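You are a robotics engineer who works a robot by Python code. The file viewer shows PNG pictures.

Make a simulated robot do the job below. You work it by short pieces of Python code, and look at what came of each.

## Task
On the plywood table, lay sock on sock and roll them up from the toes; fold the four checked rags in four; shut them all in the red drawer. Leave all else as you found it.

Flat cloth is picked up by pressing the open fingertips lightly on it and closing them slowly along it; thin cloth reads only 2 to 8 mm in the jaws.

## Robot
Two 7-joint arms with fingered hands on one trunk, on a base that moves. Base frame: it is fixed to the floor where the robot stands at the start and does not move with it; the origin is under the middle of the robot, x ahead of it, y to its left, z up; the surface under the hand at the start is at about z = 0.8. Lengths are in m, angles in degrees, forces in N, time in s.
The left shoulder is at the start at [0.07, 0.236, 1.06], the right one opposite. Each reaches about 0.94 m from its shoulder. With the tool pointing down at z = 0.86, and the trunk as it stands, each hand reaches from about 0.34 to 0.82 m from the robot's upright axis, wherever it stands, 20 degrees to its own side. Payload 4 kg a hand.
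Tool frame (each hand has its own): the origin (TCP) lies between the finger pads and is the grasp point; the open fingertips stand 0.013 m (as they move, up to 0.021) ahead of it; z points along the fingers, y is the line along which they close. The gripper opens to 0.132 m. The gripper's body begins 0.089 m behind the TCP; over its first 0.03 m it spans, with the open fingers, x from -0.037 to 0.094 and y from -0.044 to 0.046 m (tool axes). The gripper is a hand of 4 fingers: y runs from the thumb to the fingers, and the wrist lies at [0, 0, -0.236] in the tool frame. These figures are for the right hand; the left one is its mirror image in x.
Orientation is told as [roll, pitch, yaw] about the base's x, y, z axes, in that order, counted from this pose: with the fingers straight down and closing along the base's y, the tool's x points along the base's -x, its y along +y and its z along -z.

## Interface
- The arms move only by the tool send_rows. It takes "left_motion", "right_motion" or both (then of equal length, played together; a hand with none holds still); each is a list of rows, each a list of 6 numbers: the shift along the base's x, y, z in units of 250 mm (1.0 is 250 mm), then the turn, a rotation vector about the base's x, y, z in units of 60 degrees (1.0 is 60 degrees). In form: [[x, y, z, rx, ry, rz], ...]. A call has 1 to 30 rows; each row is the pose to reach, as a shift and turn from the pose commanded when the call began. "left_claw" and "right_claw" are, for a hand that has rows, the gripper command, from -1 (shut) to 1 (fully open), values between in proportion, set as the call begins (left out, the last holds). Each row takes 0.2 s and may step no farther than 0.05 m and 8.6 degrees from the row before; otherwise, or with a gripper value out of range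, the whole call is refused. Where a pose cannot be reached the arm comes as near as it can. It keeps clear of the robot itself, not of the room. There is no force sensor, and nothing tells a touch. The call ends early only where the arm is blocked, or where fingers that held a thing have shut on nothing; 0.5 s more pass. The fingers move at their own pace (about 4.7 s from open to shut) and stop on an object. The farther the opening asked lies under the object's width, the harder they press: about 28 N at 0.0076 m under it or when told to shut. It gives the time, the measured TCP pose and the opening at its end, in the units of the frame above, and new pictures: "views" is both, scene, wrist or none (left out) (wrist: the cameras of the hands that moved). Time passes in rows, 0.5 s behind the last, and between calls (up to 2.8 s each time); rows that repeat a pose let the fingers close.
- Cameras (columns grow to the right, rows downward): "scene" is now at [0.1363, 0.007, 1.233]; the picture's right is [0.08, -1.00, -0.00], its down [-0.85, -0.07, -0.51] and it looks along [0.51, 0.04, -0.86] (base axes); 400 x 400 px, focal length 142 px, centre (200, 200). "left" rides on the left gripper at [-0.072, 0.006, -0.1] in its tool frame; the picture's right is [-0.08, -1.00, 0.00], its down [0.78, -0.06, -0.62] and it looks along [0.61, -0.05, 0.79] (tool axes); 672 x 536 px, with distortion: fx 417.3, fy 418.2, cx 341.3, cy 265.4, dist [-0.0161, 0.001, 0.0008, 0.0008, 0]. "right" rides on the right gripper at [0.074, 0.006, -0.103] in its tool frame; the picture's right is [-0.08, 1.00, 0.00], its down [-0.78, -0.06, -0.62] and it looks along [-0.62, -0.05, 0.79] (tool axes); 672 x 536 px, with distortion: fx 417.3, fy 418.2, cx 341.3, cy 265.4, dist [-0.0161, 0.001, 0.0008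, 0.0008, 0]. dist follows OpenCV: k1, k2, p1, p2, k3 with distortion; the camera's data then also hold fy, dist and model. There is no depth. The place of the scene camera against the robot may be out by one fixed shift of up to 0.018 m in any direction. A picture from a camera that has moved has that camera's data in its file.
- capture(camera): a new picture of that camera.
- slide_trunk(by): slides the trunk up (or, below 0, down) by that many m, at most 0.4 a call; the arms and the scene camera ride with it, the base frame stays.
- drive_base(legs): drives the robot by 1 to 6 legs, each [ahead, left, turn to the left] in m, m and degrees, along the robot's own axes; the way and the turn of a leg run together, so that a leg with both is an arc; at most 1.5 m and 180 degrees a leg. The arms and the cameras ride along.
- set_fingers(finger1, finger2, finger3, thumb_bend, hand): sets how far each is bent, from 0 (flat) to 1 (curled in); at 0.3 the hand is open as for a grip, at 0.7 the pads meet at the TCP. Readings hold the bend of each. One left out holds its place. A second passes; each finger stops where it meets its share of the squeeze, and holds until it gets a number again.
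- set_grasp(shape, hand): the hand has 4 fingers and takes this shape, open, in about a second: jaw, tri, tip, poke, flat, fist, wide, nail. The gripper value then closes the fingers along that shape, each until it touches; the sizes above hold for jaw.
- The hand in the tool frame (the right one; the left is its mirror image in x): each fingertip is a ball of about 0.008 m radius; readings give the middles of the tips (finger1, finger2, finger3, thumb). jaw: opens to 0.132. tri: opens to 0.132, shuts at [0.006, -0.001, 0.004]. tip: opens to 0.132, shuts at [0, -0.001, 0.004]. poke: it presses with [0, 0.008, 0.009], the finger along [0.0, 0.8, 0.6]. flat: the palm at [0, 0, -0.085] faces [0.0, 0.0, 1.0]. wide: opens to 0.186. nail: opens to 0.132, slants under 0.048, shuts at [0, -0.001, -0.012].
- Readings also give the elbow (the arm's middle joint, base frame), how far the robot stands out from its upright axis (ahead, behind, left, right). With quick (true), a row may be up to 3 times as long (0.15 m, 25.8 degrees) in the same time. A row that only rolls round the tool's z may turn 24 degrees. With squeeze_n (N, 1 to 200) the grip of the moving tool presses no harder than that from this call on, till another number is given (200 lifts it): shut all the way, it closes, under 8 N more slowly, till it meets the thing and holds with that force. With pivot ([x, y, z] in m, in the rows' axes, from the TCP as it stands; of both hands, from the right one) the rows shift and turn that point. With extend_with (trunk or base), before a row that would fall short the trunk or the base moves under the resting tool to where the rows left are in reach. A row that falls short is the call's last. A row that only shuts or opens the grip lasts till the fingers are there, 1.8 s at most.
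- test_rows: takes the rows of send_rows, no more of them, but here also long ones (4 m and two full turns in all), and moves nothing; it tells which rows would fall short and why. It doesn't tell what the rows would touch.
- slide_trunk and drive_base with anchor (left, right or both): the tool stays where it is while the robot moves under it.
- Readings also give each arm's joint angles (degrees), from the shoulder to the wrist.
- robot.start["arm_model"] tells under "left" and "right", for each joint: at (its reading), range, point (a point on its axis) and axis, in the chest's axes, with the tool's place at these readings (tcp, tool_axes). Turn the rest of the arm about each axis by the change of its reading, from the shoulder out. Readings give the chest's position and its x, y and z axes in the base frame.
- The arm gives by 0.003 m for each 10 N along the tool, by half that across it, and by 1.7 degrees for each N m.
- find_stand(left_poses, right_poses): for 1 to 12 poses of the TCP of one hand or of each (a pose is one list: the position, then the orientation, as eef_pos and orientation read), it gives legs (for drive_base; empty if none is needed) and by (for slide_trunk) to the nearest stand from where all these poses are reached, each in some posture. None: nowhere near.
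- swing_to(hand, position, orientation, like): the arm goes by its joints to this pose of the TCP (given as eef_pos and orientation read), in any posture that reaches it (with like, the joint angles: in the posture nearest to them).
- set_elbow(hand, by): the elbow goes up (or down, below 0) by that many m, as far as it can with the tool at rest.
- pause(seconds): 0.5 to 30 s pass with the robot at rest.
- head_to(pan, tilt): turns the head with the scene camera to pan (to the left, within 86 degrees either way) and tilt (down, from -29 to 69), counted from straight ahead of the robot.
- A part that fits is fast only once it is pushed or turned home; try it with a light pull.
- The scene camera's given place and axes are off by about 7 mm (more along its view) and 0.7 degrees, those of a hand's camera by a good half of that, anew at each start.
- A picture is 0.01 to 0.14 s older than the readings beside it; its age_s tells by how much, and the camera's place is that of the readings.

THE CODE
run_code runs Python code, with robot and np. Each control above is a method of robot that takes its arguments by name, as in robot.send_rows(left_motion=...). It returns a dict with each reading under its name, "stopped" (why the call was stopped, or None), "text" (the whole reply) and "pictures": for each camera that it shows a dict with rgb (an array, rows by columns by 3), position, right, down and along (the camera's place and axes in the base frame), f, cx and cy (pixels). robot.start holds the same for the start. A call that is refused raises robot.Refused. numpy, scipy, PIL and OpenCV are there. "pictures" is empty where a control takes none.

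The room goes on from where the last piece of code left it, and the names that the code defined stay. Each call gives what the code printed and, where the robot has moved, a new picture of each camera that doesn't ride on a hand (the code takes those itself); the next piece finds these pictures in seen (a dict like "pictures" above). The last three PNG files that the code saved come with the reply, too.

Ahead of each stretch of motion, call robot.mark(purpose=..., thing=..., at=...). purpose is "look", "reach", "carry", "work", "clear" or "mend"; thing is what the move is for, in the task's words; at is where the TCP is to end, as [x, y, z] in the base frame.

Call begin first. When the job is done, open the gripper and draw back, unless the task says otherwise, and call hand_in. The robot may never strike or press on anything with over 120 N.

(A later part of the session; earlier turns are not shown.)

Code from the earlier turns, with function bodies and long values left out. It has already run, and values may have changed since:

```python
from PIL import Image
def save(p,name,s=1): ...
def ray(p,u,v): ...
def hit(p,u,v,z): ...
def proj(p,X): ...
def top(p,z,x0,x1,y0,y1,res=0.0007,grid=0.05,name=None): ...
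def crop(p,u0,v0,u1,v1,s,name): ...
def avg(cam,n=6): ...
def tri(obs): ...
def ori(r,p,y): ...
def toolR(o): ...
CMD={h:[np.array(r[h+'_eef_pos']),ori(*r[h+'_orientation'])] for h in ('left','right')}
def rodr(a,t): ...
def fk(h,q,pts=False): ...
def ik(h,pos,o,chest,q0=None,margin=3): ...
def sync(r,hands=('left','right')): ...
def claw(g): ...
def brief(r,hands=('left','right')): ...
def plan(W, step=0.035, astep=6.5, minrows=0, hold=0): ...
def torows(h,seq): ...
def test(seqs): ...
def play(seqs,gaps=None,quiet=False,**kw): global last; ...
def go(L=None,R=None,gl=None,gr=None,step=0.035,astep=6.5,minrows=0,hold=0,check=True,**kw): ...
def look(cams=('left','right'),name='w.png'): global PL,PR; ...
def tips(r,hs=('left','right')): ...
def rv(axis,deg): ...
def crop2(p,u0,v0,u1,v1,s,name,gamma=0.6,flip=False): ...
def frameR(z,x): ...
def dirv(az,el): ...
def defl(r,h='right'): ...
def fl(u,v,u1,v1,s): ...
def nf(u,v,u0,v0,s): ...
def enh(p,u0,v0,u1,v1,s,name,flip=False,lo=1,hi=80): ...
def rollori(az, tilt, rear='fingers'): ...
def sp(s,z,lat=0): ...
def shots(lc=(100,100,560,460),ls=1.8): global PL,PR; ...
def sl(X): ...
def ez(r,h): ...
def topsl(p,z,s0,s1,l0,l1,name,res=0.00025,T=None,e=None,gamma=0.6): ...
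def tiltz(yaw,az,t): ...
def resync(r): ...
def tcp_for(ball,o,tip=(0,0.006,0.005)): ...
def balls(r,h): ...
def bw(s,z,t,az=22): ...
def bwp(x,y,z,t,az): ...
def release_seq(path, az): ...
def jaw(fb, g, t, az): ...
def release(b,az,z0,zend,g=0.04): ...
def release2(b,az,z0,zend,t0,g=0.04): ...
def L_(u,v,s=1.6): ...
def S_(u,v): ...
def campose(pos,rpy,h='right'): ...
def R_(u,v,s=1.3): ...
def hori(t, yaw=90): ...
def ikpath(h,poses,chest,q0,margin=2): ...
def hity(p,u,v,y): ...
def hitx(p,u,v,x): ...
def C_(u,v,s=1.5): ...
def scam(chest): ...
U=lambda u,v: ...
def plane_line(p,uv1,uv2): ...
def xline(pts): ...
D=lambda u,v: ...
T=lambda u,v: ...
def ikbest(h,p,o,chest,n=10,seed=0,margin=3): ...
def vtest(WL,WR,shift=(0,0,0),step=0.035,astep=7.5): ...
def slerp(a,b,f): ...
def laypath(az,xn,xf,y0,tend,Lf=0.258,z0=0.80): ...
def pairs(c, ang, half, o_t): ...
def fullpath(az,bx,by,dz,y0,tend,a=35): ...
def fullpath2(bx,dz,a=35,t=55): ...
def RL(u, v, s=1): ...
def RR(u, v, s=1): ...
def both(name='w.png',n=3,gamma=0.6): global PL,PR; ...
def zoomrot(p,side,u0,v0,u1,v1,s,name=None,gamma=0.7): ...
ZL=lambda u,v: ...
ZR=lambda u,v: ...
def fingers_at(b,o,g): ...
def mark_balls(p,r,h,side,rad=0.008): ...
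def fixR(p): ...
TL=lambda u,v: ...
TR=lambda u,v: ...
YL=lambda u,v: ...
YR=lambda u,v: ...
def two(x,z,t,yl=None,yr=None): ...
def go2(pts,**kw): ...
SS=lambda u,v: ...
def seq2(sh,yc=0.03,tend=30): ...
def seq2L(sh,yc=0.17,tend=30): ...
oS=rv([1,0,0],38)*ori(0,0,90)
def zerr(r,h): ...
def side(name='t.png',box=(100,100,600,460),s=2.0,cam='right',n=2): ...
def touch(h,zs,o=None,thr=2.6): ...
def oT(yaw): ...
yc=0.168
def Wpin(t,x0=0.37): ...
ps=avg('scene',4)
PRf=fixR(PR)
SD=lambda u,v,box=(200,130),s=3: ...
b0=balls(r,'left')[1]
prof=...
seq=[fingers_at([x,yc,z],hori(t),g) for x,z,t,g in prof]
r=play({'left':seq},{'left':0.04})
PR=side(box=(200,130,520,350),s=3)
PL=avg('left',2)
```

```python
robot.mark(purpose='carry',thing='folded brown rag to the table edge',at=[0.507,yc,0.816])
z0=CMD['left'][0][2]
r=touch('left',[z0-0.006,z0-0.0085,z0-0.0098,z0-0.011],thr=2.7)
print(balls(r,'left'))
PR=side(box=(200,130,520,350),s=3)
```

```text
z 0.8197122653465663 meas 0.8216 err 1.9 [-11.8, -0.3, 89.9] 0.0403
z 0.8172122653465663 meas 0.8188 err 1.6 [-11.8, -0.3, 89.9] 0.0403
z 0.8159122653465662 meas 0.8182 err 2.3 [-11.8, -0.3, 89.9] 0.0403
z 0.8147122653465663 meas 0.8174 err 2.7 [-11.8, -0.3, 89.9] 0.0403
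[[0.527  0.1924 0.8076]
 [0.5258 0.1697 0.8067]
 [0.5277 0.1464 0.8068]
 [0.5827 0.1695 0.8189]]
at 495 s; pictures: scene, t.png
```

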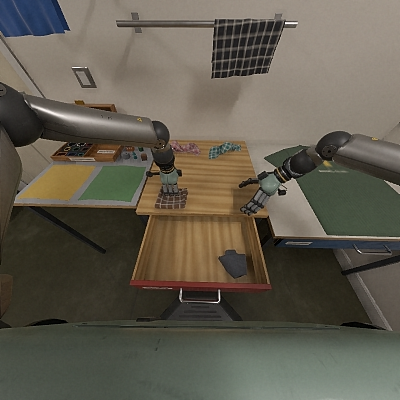

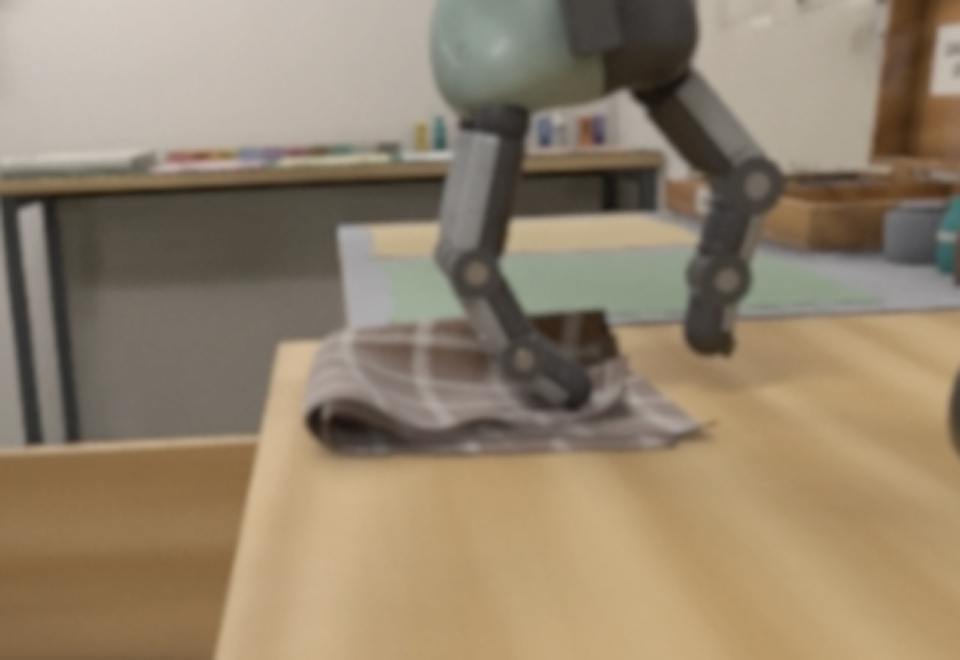

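```python
p=CMD['left'][0].copy()
r=go(L=[(p+[-0.05,0,-0.0003],None)],step=0.008); print(zerr(r,'left'))
robot.mark(purpose='reach',thing='folded brown rag: its folded edge',at=[0.415,yc,0.80])
r=go(L=[(CMD['left'][0]+[-0.002,0,0.018],None),([0.455,yc,0.865],hori(22))],step=[0.008,0.016],astep=6)
PR=side(box=(170,130,490,350),s=3)
PL=avg('left',2); Image.fromarray((255*(np.rot90(PL['rgb'],1)/255.)**0.6).astype(np.uint8)).save('w.png')
ps=avg('scene',4); crop2(ps,135,165,215,225,10,'s.png',gamma=0.6)
```

```text
left [0.5028 0.1695 0.8179] [-11.9, -0.3, 89.9] err [-2.5  1.5  3.5] gap 0.0403 q [109.2, 25.4, -123.3, 100.8, -59.3, 0.9, -16.5]
3.4877346534336606
left [0.4525 0.169  0.8668] [-22.1, 0.0, 89.8] err [-2.5  1.   1.8] gap 0.0406 q [116.6, 30.7, -121.6, 121.8, -62.4, -11.7, -3.1]
at 498 s; pictures: scene, t.png, w.png, s.png
```

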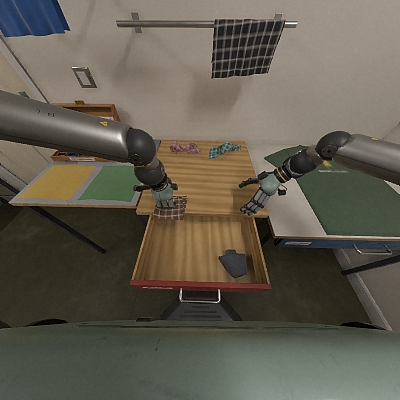

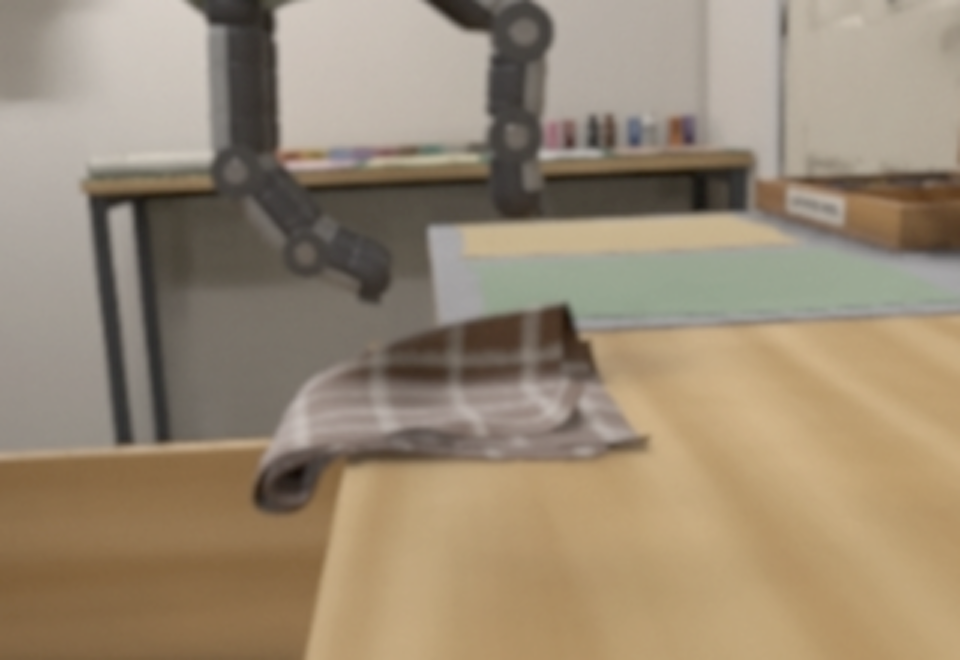

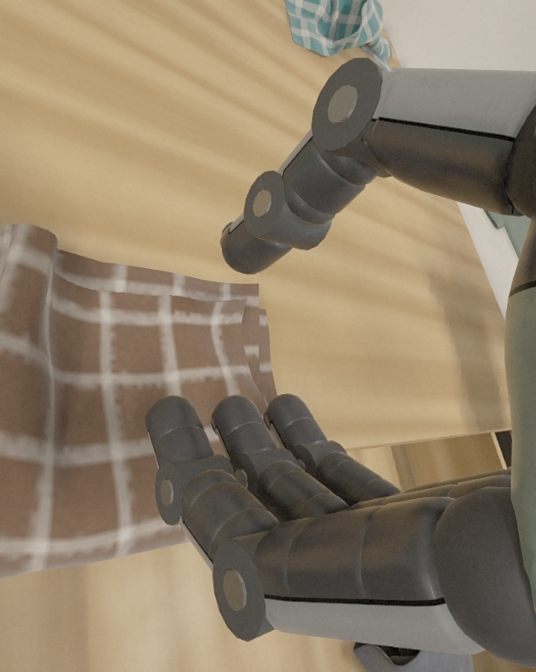

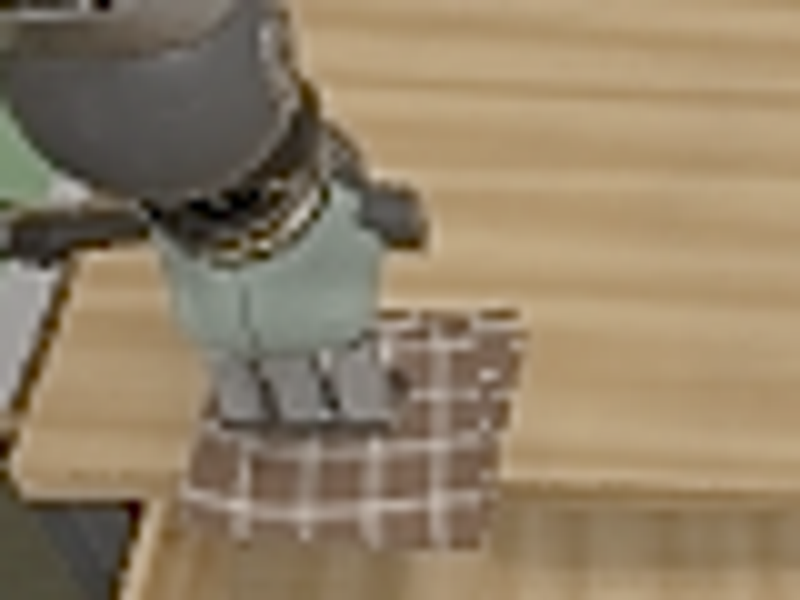

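```python
W=[fingers_at([0.366,yc,0.815],hori(38),0.055),fingers_at([0.358,yc,0.775],hori(47),0.058),fingers_at([0.378,yc,0.760],hori(50),0.058),fingers_at([0.400,yc,0.763],hori(50),0.058)]
r=go(L=W,gl=0.058,step=[0.018,0.014,0.011,0.009],astep=6)
print(balls(r,'left'))
PR=side(box=(150,130,470,370),s=3)
PL=avg('left',2); Image.fromarray((255*(np.rot90(PL['rgb'],1)/255.)**0.6).astype(np.uint8)).save('w.png')
```

```text
left [0.4175 0.169  0.7965] [-49.7, -0.1, 90.1] err [-2.5  1.   1.9] gap 0.0573 q [107.8, 1.2, -144.6, 132.6, -72.5, -59.7, 48.4]
[[0.3974 0.1918 0.7647]
 [0.3979 0.1683 0.7654]
 [0.3985 0.1456 0.7652]
 [0.4448 0.1697 0.8224]]
at 501 s; pictures: scene, t.png, w.png
```

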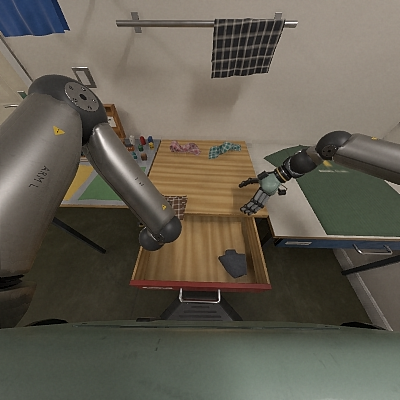

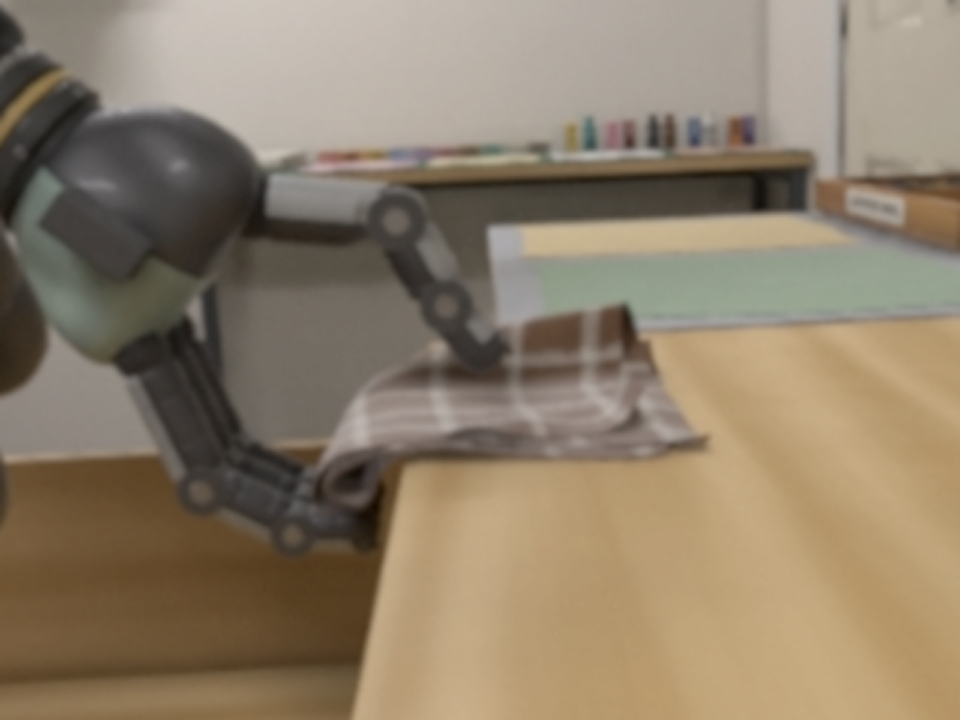

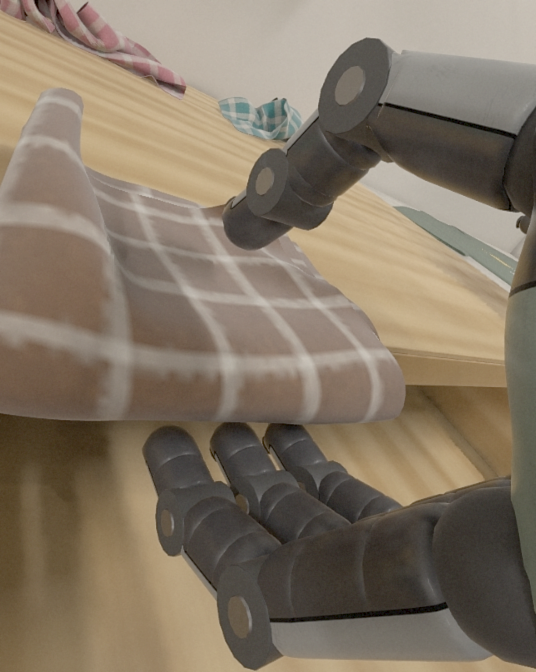

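```python
robot.mark(purpose='carry',thing='folded brown rag into the red drawer',at=[0.29,0.19,0.685])
gs=[0.057,0.052,0.046,0.040,0.035,0.029,0.024,0.018,0.012,0.007,0.003,0.003]
zs=[0.767,0.772,0.777,0.781,0.785,0.788,0.791,0.793,0.795,0.796,0.797,0.797]
seq=[fingers_at([0.402,yc,z],hori(50),g) for z,g in zip(zs,gs)]
r=play({'left':seq},{'left':0.0006},squeeze_n=8)
tips(r,['left']); print(balls(r,'left'))
PR=side(box=(150,130,470,370),s=3)
PL=avg('left',2); Image.fromarray((255*(np.rot90(PL['rgb'],1)/255.)**0.6).astype(np.uint8)).save('w.png')
```

```text
left [0.4021 0.169  0.8094] [-49.9, -0.1, 90.1] err [-2.2  1.   1.9] gap 0.0 q [110.2, -6.0, -146.5, 136.4, -77.0, -57.6, 61.2]
   left bend [0.74, 0.67, 0.74, 0.7] tips [[-1.7, 3.3], [11.7, 6.9], [-1.7, 4.1], [-7.7, 3.7]]
[[0.4057 0.1925 0.8086]
 [0.3998 0.1696 0.796 ]
 [0.4064 0.146  0.808 ]
 [0.4099 0.1685 0.8129]]
at 505 s; pictures: scene, t.png, w.png
```

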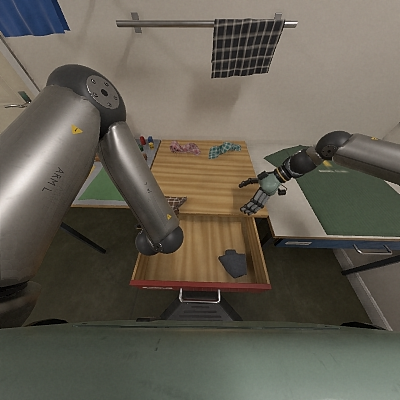

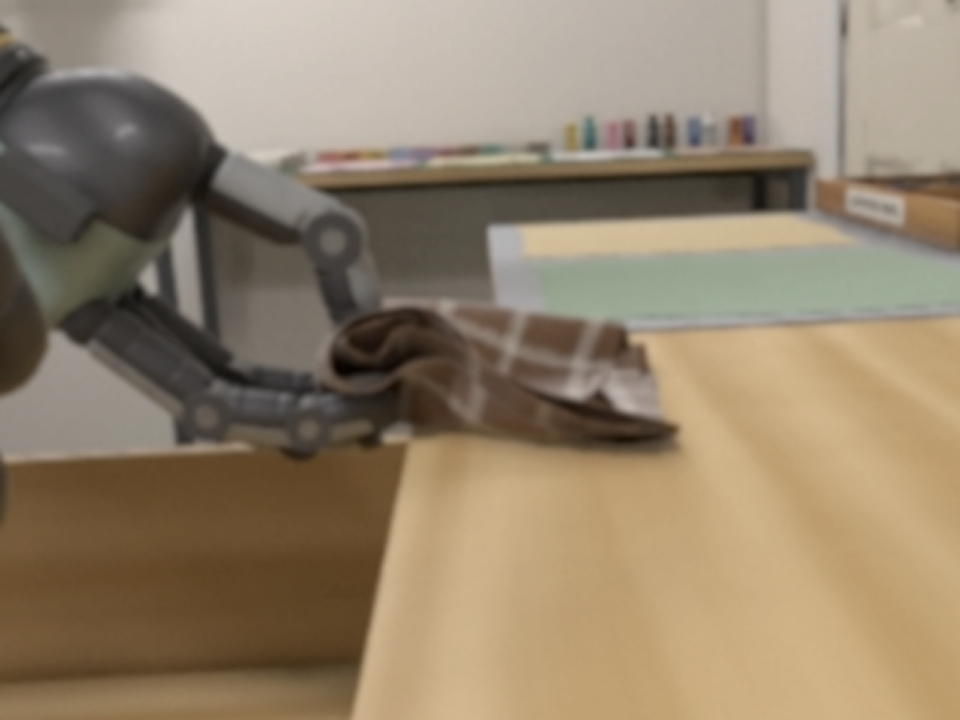

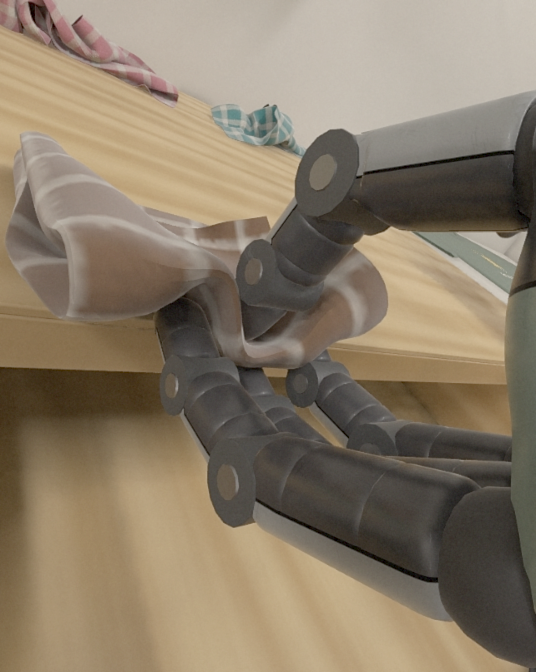

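```python
for db in (0,-0.06,-0.12):
  for t1,t2 in ((35,35),(25,35),(45,42)):
    sh=np.array([db,0,0])
    W=[(np.array([0.33,0.175,0.815])-sh,hori(t1)),(np.array([0.30,0.185,0.76])-sh,hori(t1)),(np.array([0.31,0.19,0.69])-sh,hori(t2)),(np.array([0.36,0.19,0.68])-sh,hori(45))]
    if db: W=W[1:] if db<-0.1 else W
    print(db,t1,t2,vtest(W,None,step=0.015)[1][:200])
```

```text
0 35 35 left hand would fall short: row 4, 5, 6, 7, 8, 9 (row 4: joint 4, 5 at its end (1 is at the shoulder); short by 0.012 m and 3.0 degrees; another posture of the arm reaches the last pose; with extend_w
0 25 35 left hand would fall short: row 7 (row 7: joint 4, 5 at its end (1 is at the shoulder); short by 0.015 m and 0.0 degrees; another posture of the arm reaches the last pose; with extend_with the robot l
0 45 42 left hand would fall short: row 4, 5, 6, 7, 8, 9, 10, 11, 12, 13, 14, 15, 16, 17 (row 4: joint 3, 4, 5 at its end (1 is at the shoulder); short by 0.015 m and 1.0 degrees; another posture of the arm r
-0.06 35 35 every row is in reach
-0.06 25 35 every row is in reach
-0.06 45 42 every row is in reach
-0.12 35 35 every row is in reach
-0.12 25 35 every row is in reach
-0.12 45 42 every row is in reach
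at 505 s; pictures: scene
```

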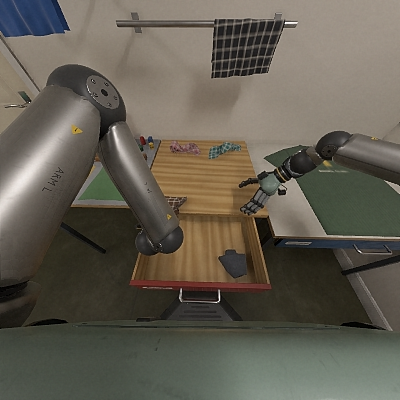

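```python
r=robot.drive_base(legs=[[-0.105,0,0]]); last=r
resync(r); brief(r); print(r['robot x, y, heading'],r['chest position'],r['stopped'])
PR=side(box=(100,100,600,536),s=2)
PL=avg('left',2); Image.fromarray((255*(np.rot90(PL['rgb'],1)/255.)**0.6).astype(np.uint8)).save('w.png')
```

```text
left [0.2973 0.1691 0.8088] [-49.8, -0.1, 90.0] err [-1.5  0.   1.2] gap 0.0 q [110.2, -5.9, -146.5, 136.3, -76.8, -57.6, 60.8]
right [ 0.3457 -0.1498  0.8766] [0.0, -38.0, 90.0] err [-1.5  0.   1.2] gap 0.1203 q [94.1, 59.5, -99.6, 103.5, -55.0, 26.7, -39.1]
[-0.1809, 0.0266, 0.1] [-0.1771, 0.0274, 1.1552] None
at 508 s; pictures: scene, t.png, w.png
```

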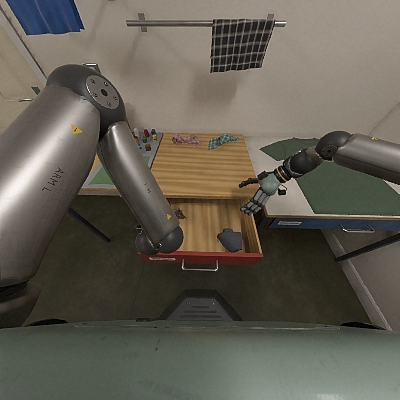

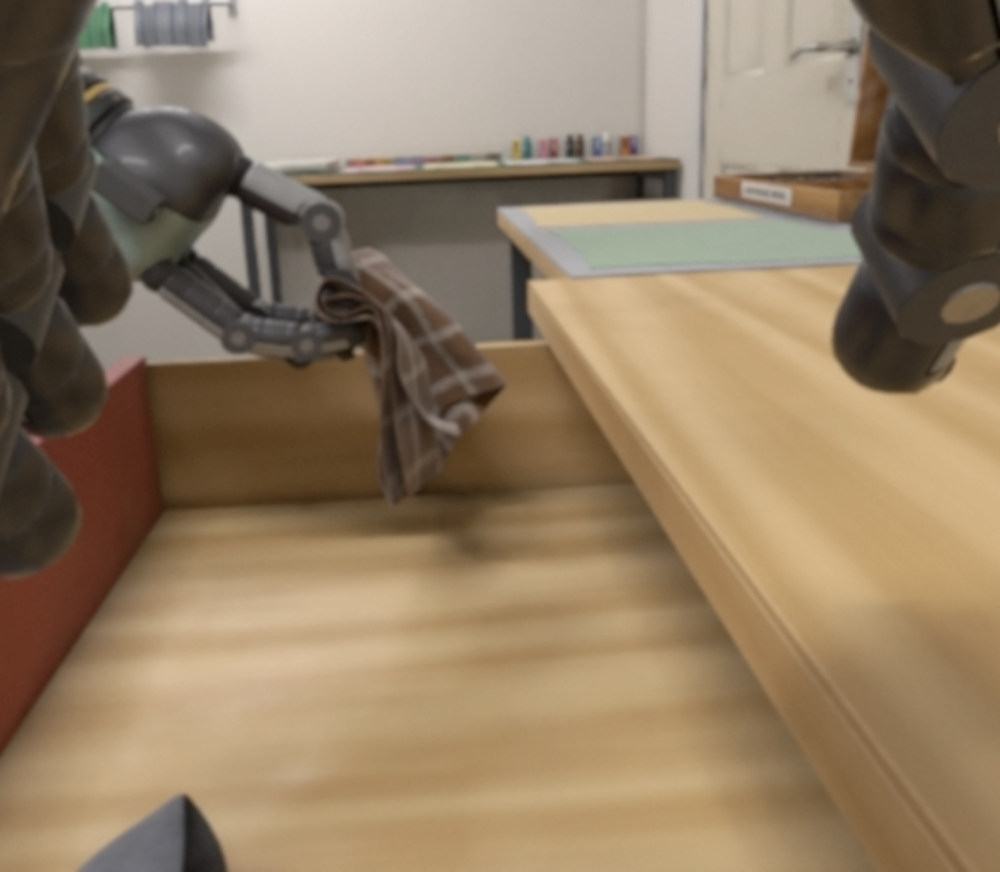

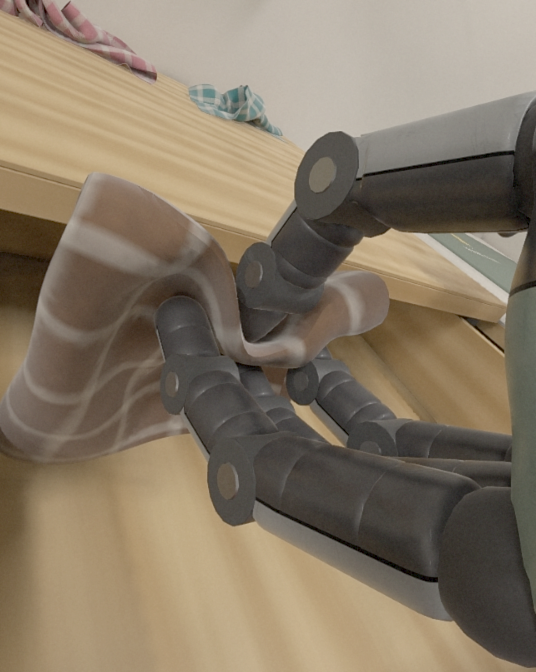

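```python
y_=0.160
W=[([0.335,y_,0.785],hori(50)),([0.372,y_,0.748],hori(50)),([0.35,y_,0.718],hori(46)),([0.325,y_,0.695],hori(41)),([0.312,y_,0.684],hori(38))]
r=go(L=W,step=[0.015,0.013,0.011,0.011,0.008],astep=5)
PR=side(box=(150,200,600,536),s=2.2)
PL=avg('left',2); Image.fromarray((255*(np.rot90(PL['rgb'],1)/255.)**0.6).astype(np.uint8)).save('w.png')
```

```text
left [0.3105 0.1605 0.6857] [-38.3, -0.1, 90.2] err [-1.5  0.5  1.7] gap 0.0 q [83.7, 27.7, -127.1, 118.2, -49.9, -61.1, -8.8]
at 512 s; pictures: scene, t.png, w.png
```

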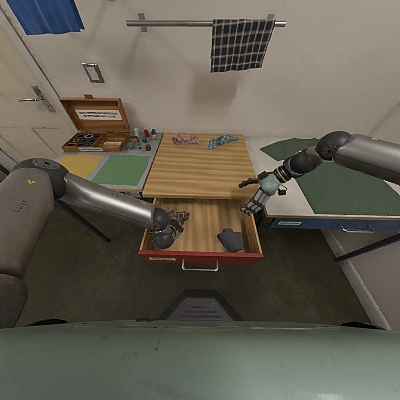

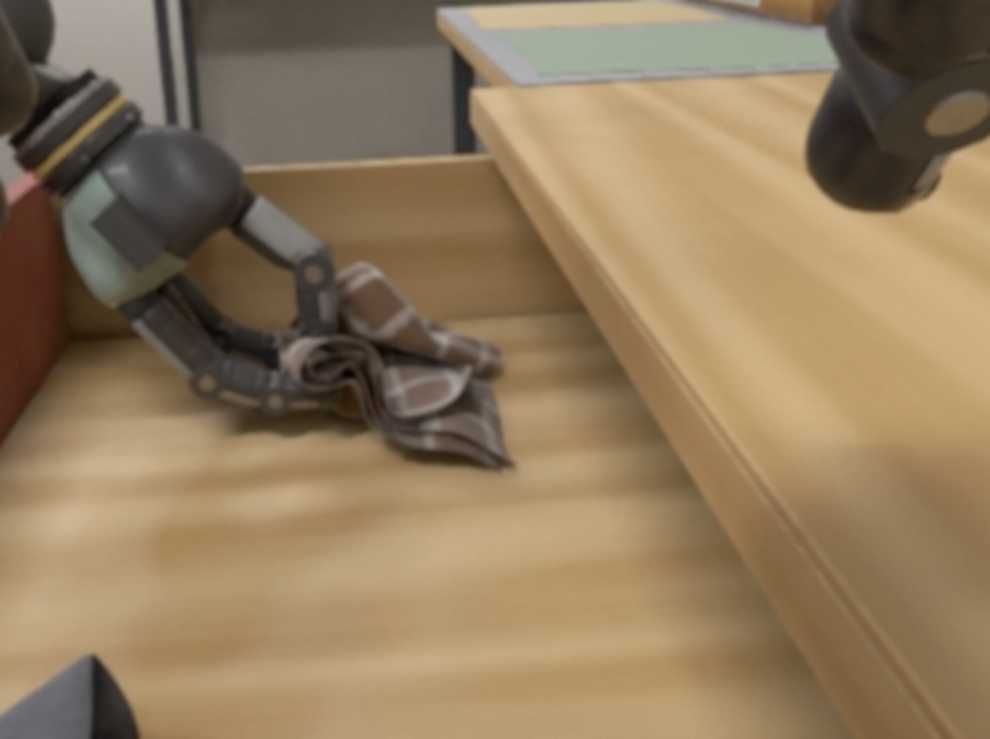

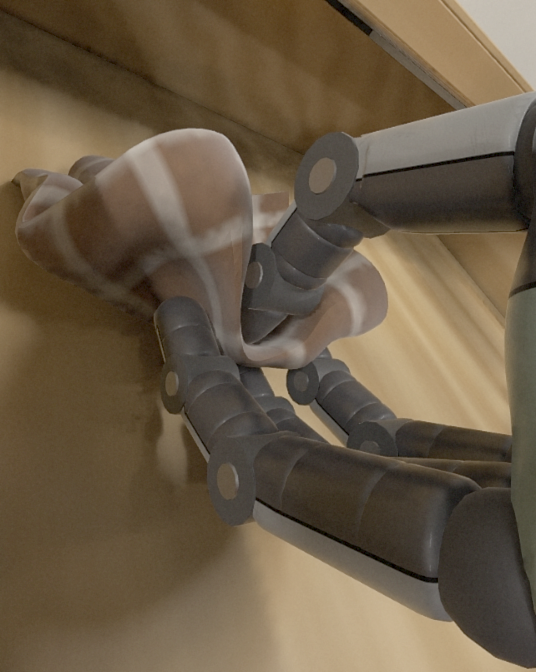

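```python
robot.mark(purpose='clear',thing='folded brown rag',at=[0.27,0.16,0.72])
b=CMD['left'][0]+toolR(hori(38))@np.array([0,0.011,0.006]); print(b)
prof=[(0,-0.002,38,0.005),(0,-0.004,38,0.010),(-0.001,-0.005,37,0.016),(-0.003,-0.006,35,0.021),(-0.007,-0.006,32,0.027),(-0.014,-0.006,29,0.03),(-0.023,-0.006,26,0.03),(-0.033,-0.006,23,0.03),(-0.044,-0.004,20,0.03),(-0.054,0.004,18,0.03),(-0.058,0.02,18,0.03),(-0.058,0.04,18,0.03)]
seq=[fingers_at(b+[dx,0,dz],hori(t),g) for dx,dz,t,g in prof]
print(test({'left':seq}))
r=play({'left':seq},{'left':0.03})
PR=side(box=(150,200,600,536),s=2.2)
PL=avg('left',2); Image.fromarray((255*(np.rot90(PL['rgb'],1)/255.)**0.6).astype(np.uint8)).save('w.png')
```

```text
[0.30702585 0.16       0.67249966]
every row is in reach
left [0.2677 0.1596 0.726 ] [-18.1, -0.1, 90.1] err [-1.7 -0.4  1.6] gap 0.0302 q [92.0, 29.8, -119.1, 122.8, -64.9, -31.6, -0.3]
at 515 s; pictures: scene, t.png, w.png
```

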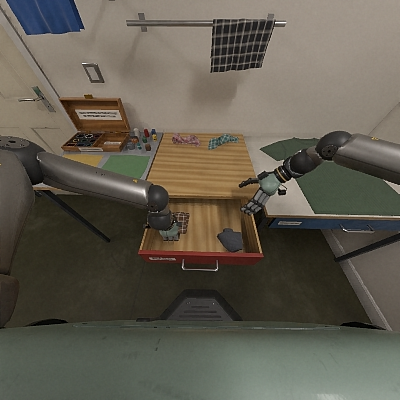

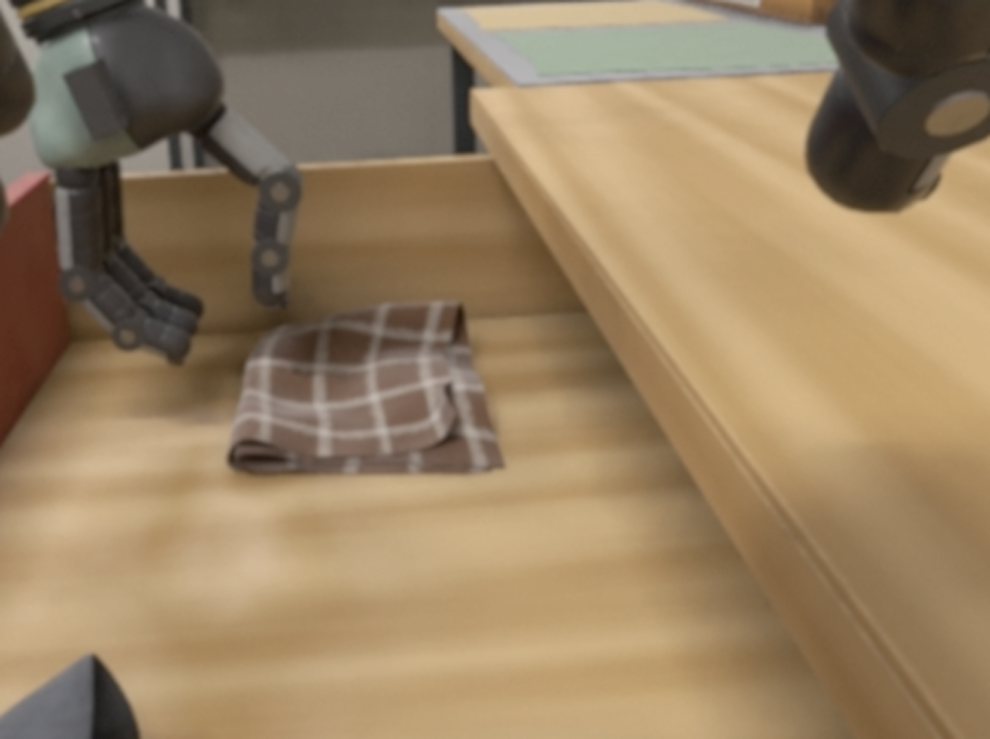

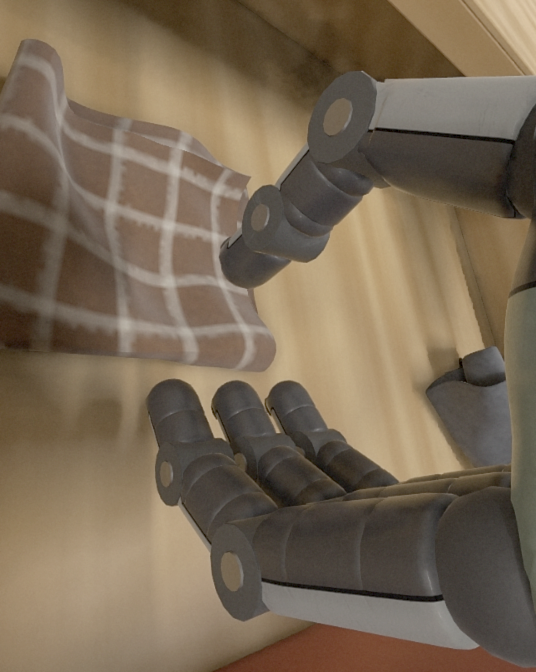

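```python
PR=side(box=(240,320,400,430),s=6,n=5); PRf=fixR(PR)
PL=avg('left',4); zoomrot(PL,'L',100,90,300,260,5,'w.png',gamma=0.55)
ps=avg('scene',10); crop2(ps,155,200,205,240,16,'s.png',gamma=0.6)
```

```text
at 515 s; pictures: t.png, w.png, s.png
```

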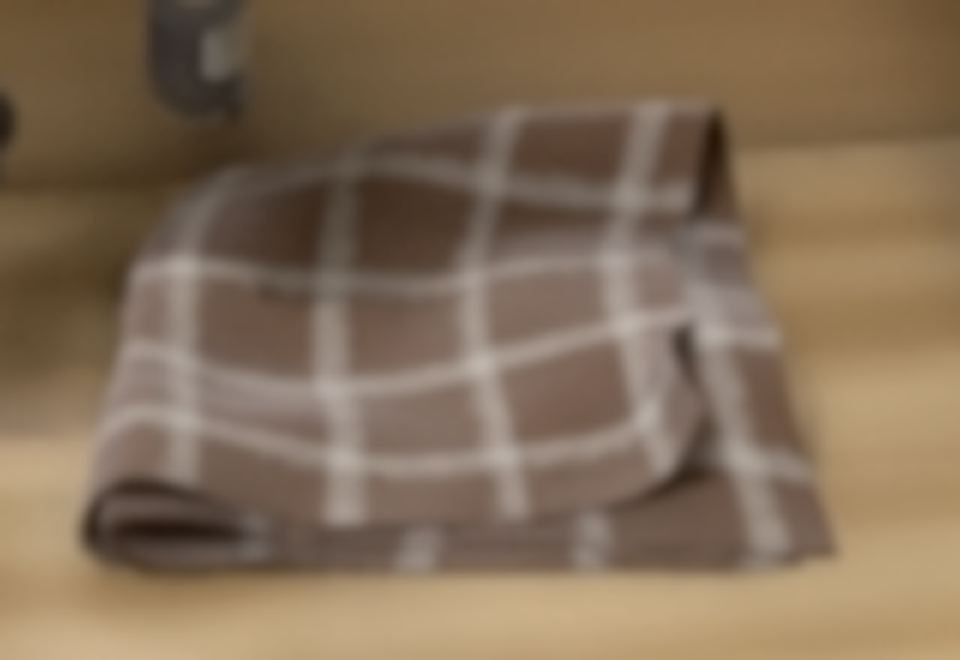

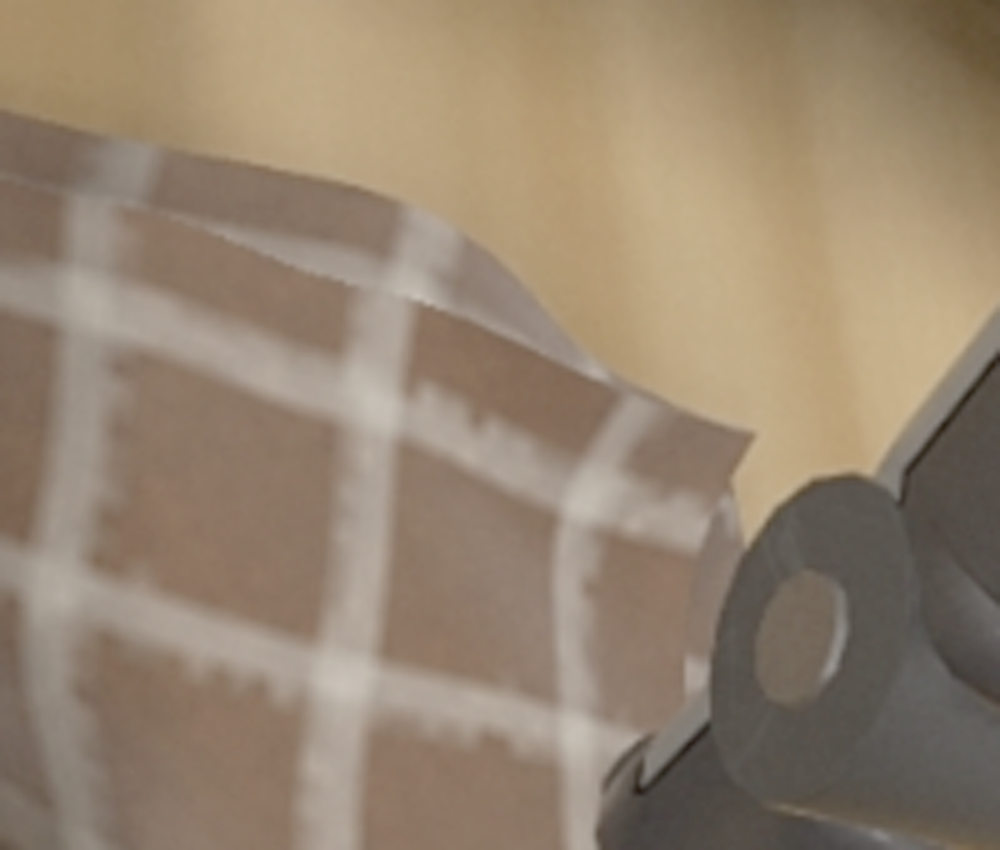

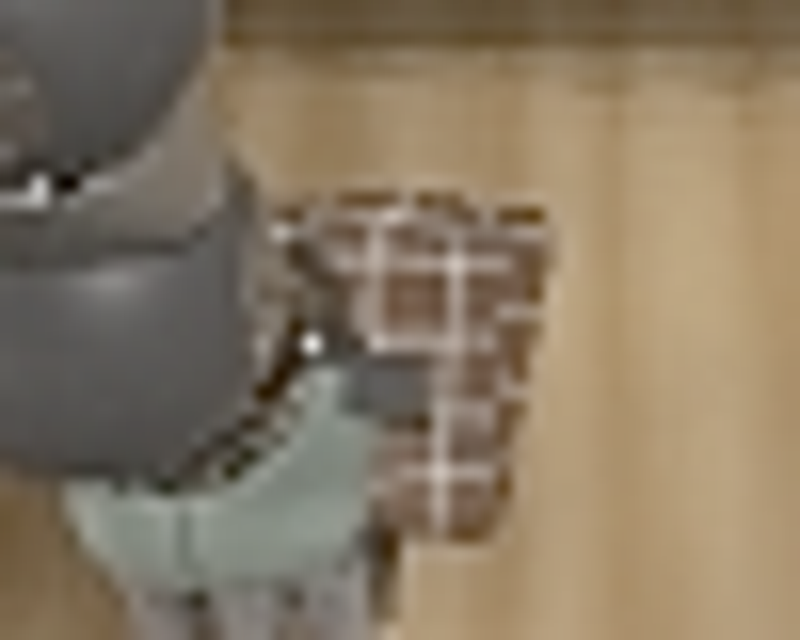

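```python
S2=lambda u,v:SD(u,v,(240,320),6); Z2=lambda u,v:RL(100+(u+.5)/5-.5,90+(v+.5)/5-.5)
print('top corner',tri([(PRf,*S2(702,400)),(PL,*Z2(753,433))]))
print('top x',tri([(PRf,*S2(645,428)),(PL,*Z2(580,505))]),tri([(PRf,*S2(632,322)),(PL,*Z2(370,385))]))
print('bottom corner',hit(PRf,*S2(838,553),0.661),hit(PRf,*S2(795,562),0.660),'fold',hit(PRf,*S2(85,530),0.668))
print('left far top',tri([(PRf,*S2(718,108)),(PL,*RL(45,42))]))
```

```text
top corner (array([0.3745, 0.1128, 0.6829]), [array([ 3.2, -3.1]), array([9.4, 0.3])])
top x (array([0.3667, 0.1275, 0.671 ]), [array([ 2.1, -1.9]), array([ 6.3, -0.1])]) (array([0.3671, 0.1539, 0.6776]), [array([ 2.1, -2.1]), array([ 7.7, -0.2])])
bottom corner [0.39926673 0.10266434 0.661     ] [0.39181223 0.10256985 0.66      ] fold [0.27032644 0.11666841 0.668     ]
left far top (array([0.3914, 0.2116, 0.6932]), [array([ 2. , -2.8]), array([13.9, -1. ])])
at 515 s; pictures: none, as the robot has not moved
```

```python
robot.mark(purpose='work',thing='folded brown rag: smooth the top corner down',at=[0.40,0.128,0.678])
W=[fingers_at([0.305,0.145,0.708],hori(28),0.015),fingers_at([0.352,0.133,0.688],hori(35),0.006),fingers_at([0.372,0.128,0.667],hori(35),0.006)]
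r=go(L=W,gl=0.006,step=[0.018,0.014,0.007],astep=6)
print(zerr(r,'left'),balls(r,'left'))
z0=CMD['left'][0][2]
r=touch('left',[z0-0.002,z0-0.0035,z0-0.005,z0-0.0065],thr=2.6)
print(balls(r,'left'))
PR=side(box=(220,280,420,440),s=4.8)
```

```text
left [0.3766 0.1276 0.6796] [-35.0, -0.4, 90.3] err [-1.5 -0.4  2.2] gap 0.0045 q [84.9, 21.9, -123.7, 104.5, -48.3, -47.6, -14.1]
2.194898978693516 [[0.371  0.1507 0.6708]
 [0.3714 0.1275 0.6699]
 [0.3706 0.1045 0.6698]
 [0.3892 0.128  0.6834]]
z 0.6754051010213065 meas 0.6787 err 3.3 [-35.0, -0.3, 90.2] 0.0053
[[0.3709 0.1508 0.6699]
 [0.3712 0.1276 0.669 ]
 [0.3704 0.1046 0.669 ]
 [0.389  0.1281 0.6825]]
at 518 s; pictures: scene, t.png
```

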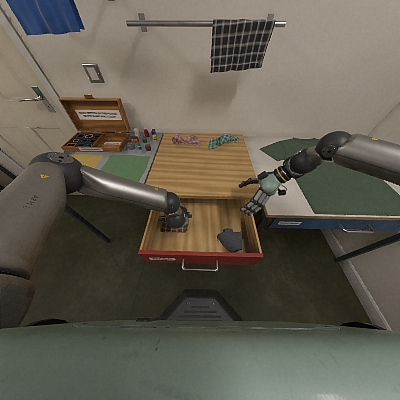

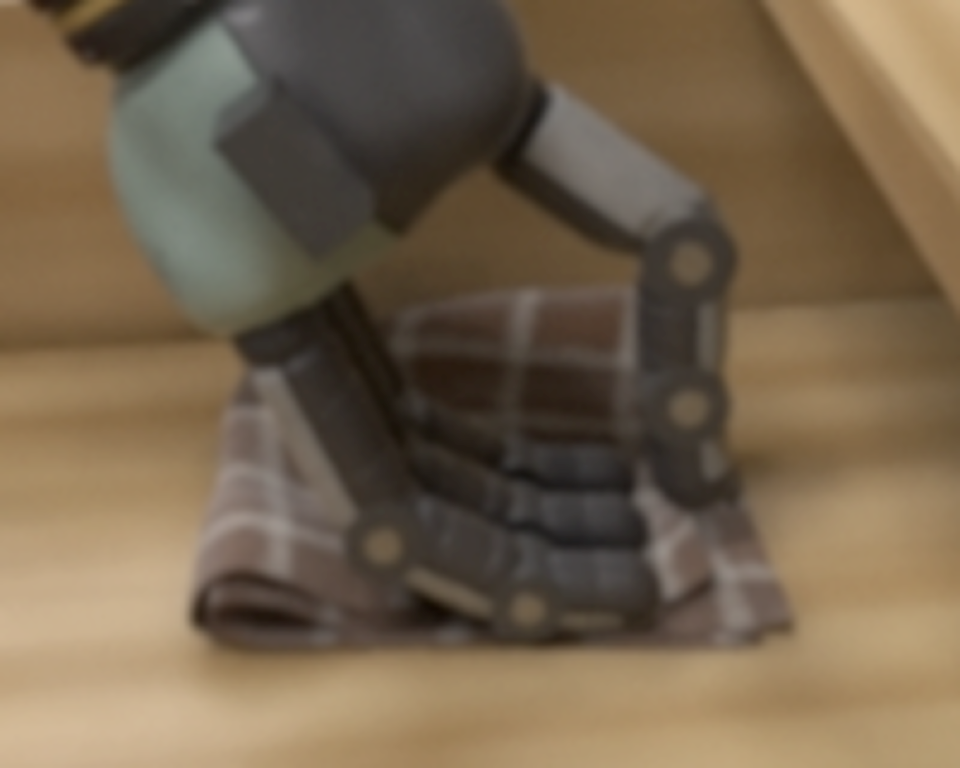

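```python
p=CMD['left'][0].copy()
r=go(L=[(p+[0.028,0.008,0.0005],None)],step=0.008); print(zerr(r,'left'))
robot.mark(purpose='clear',thing='folded brown rag',at=[0.31,0.14,0.80])
r=go(L=[(CMD['left'][0]+[-0.004,0,0.014],None),([0.36,0.138,0.73],hori(35)),([0.31,0.14,0.80],hori(35))],step=[0.008,0.016,0.025],gl=0.034)
PR=side(box=(220,280,420,440),s=4.8,n=4); PRf=fixR(PR)
PL=avg('left',2); Image.fromarray((255*(np.rot90(PL['rgb'],1)/255.)**0.6).astype(np.uint8)).save('w.png')
```

```text
left [0.4041 0.1352 0.6789] [-34.9, -0.4, 90.2] err [-2.  -0.8  3. ] gap 0.0054 q [85.6, 22.6, -124.1, 100.4, -44.6, -44.0, -19.1]
2.9948989786935387
left [0.3086 0.1395 0.802 ] [-35.2, -0.1, 90.1] err [-1.4 -0.5  2. ] gap 0.0344 q [101.1, 22.4, -120.5, 129.3, -72.6, -42.3, 16.5]
at 521 s; pictures: scene, t.png, w.png
```

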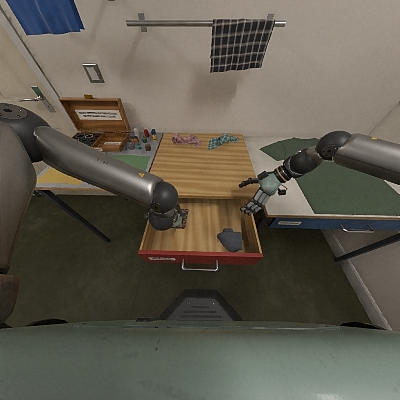

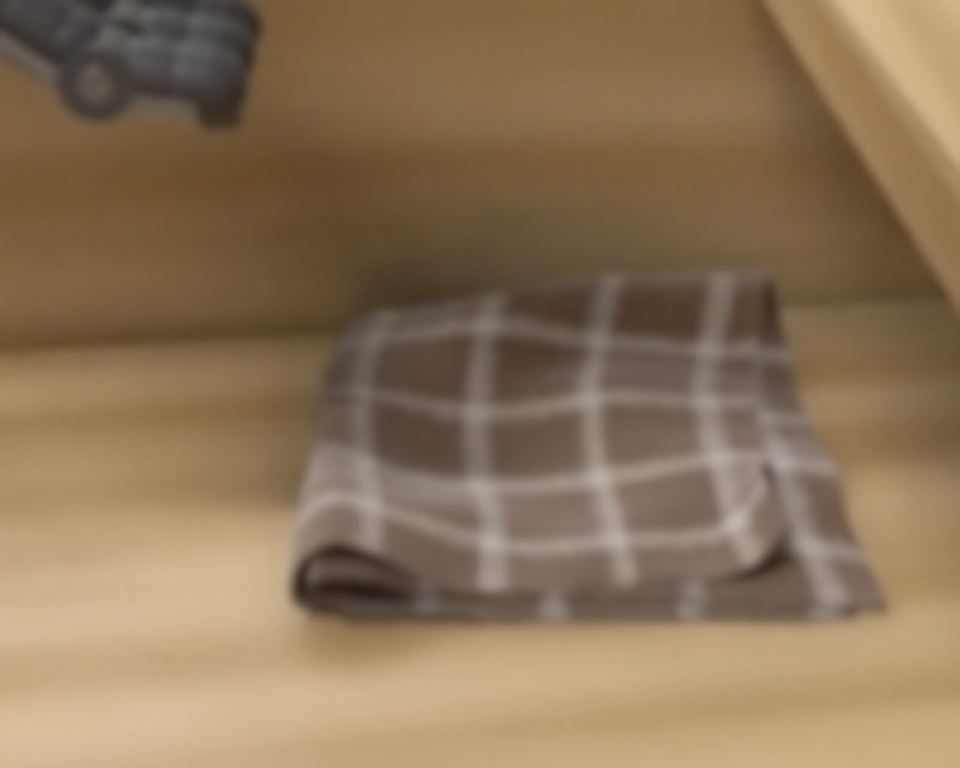

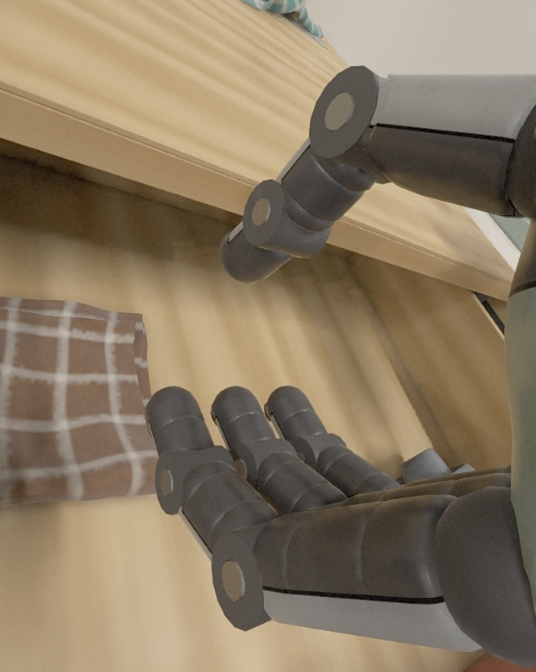

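```python
sh=np.array([0.272,-0.117,0.0]); oU=hori(128)
def FA(b,o=None,g=0.034):
    p,o=fingers_at(np.array(b)-sh,oU if o is None else o,g); return (p,o)
WL=[([0.36,0.13,0.87],hori(48)),([0.44,0.11,0.99],hori(82)),FA([0.80,-0.022,1.15])]
WR=[([0.37,-0.145,0.91],slerp(oS,hori(60),0.45)),([0.44,-0.13,1.0],hori(78)),FA([0.80,-0.236,1.16])]
print(vtest(WL+[FA([0.865,-0.022,1.17]),FA([0.855,-0.022,1.21])],WR+[FA([0.865,-0.236,1.19]),FA([0.855,-0.236,1.23])]))
```

```text
(22, 'left hand would fall short: row 12, 13, 14, 15, 16, 17, 18, 19, 20, 21, 22 (row 12: joint 3, 5 at its end (1 is at the shoulder); short by 0.02 m and 5.0 degrees; another posture of the arm reaches the last pose; with extend_with the robot looks for a place from which the rows are in reach)')
at 521 s; pictures: scene
```

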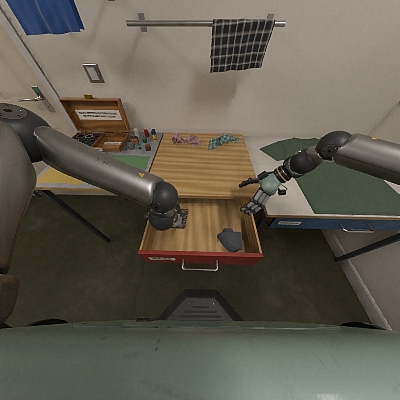

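```python
for shy in (-0.117,-0.15):
  for shx in (0.26,0.275):
    sh=np.array([shx,shy,0.0])
    for nm,mid in (('a',([0.44,0.13,0.99],hori(82))),('b',([0.46,0.14,1.02],hori(70))),('c',([0.45,0.15,0.96],hori(90))),('d',([0.49,0.15,1.05],hori(85)))):
        WL=[([0.36,0.14,0.87],hori(45)),mid,FA([0.80,-0.022,1.15])]
        WR=[([0.37,-0.145,0.91],slerp(oS,hori(60),0.45)),([0.44,-0.12,1.0],hori(78)),FA([0.80,-0.236,1.16])]
        print(shy,shx,nm,vtest(WL+[FA([0.865,-0.022,1.17]),FA([0.855,-0.022,1.21])],WR+[FA([0.865,-0.236,1.19]),FA([0.855,-0.236,1.23])])[1][:150])
```

```text
-0.117 0.26 a left hand would fall short: row 12, 13, 14, 15, 16, 17, 18, 19, 20, 21, 22 (row 12: joint 3, 5 at its end (1 is at the shoulder); short by 0.021 m and
-0.117 0.26 b left hand would fall short: row 15, 16, 17, 18, 19, 20, 21, 22, 23 (row 15: joint 3, 5 at its end (1 is at the shoulder); short by 0.008 m and 3.0 deg
-0.117 0.26 c left hand would fall short: row 10, 11, 12, 13, 14, 15, 16, 17, 18, 19, 20, 21, 22 (row 10: joint 3, 5 at its end (1 is at the shoulder); short by 0.0
-0.117 0.26 d every row is in reach
-0.117 0.275 a left hand would fall short: row 12, 13, 14, 15, 16, 17, 18, 19, 20, 21, 22 (row 12: joint 3, 5 at its end (1 is at the shoulder); short by 0.02 m and 
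-0.117 0.275 b left hand would fall short: row 15, 16, 17, 18, 19, 20, 21, 22, 23 (row 15: joint 3, 5 at its end (1 is at the shoulder); short by 0.011 m and 4.0 deg
-0.117 0.275 c left hand would fall short: row 10, 11, 12, 13, 14, 15, 16, 17, 18, 19, 20, 21, 22 (row 10: joint 3, 5 at its end (1 is at the shoulder); short by 0.0
-0.117 0.275 d every row is in reach
-0.15 0.26 a left hand would fall short: row 12, 13, 14, 15, 16, 17, 18, 19, 20, 21, 22 (row 12: joint 3, 5 at its end (1 is at the shoulder); short by 0.021 m and
-0.15 0.26 b left hand would fall short: row 15, 16, 17, 18, 19, 20, 21, 22, 23 (row 15: joint 3, 5 at its end (1 is at the shoulder); short by 0.007 m and 3.0 deg
-0.15 0.26 c left hand would fall short: row 10, 11, 12, 13, 14, 15, 16, 17, 18, 19, 20, 21, 22 (row 10: joint 3, 5 at its end (1 is at the shoulder); short by 0.0
-0.15 0.26 d every row is in reach
-0.15 0.275 a left hand would fall short: row 12, 13, 14, 15, 16, 17, 18, 19, 20, 21, 22 (row 12: joint 3, 5 at its end (1 is at the shoulder); short by 0.02 m and 
-0.15 0.275 b left hand would fall short: row 15, 16, 17, 18, 19, 20, 21, 22, 23 (row 15: joint 3, 5 at its end (1 is at the shoulder); short by 0.01 m and 4.0 degr
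-0.15 0.275 c left hand would fall short: row 10, 11, 12, 13, 14, 15, 16, 17, 18, 19, 20, 21, 22 (row 10: joint 3, 5 at its end (1 is at the shoulder); short by 0.0
-0.15 0.275 d every row is in reach
at 521 s; pictures: scene
```

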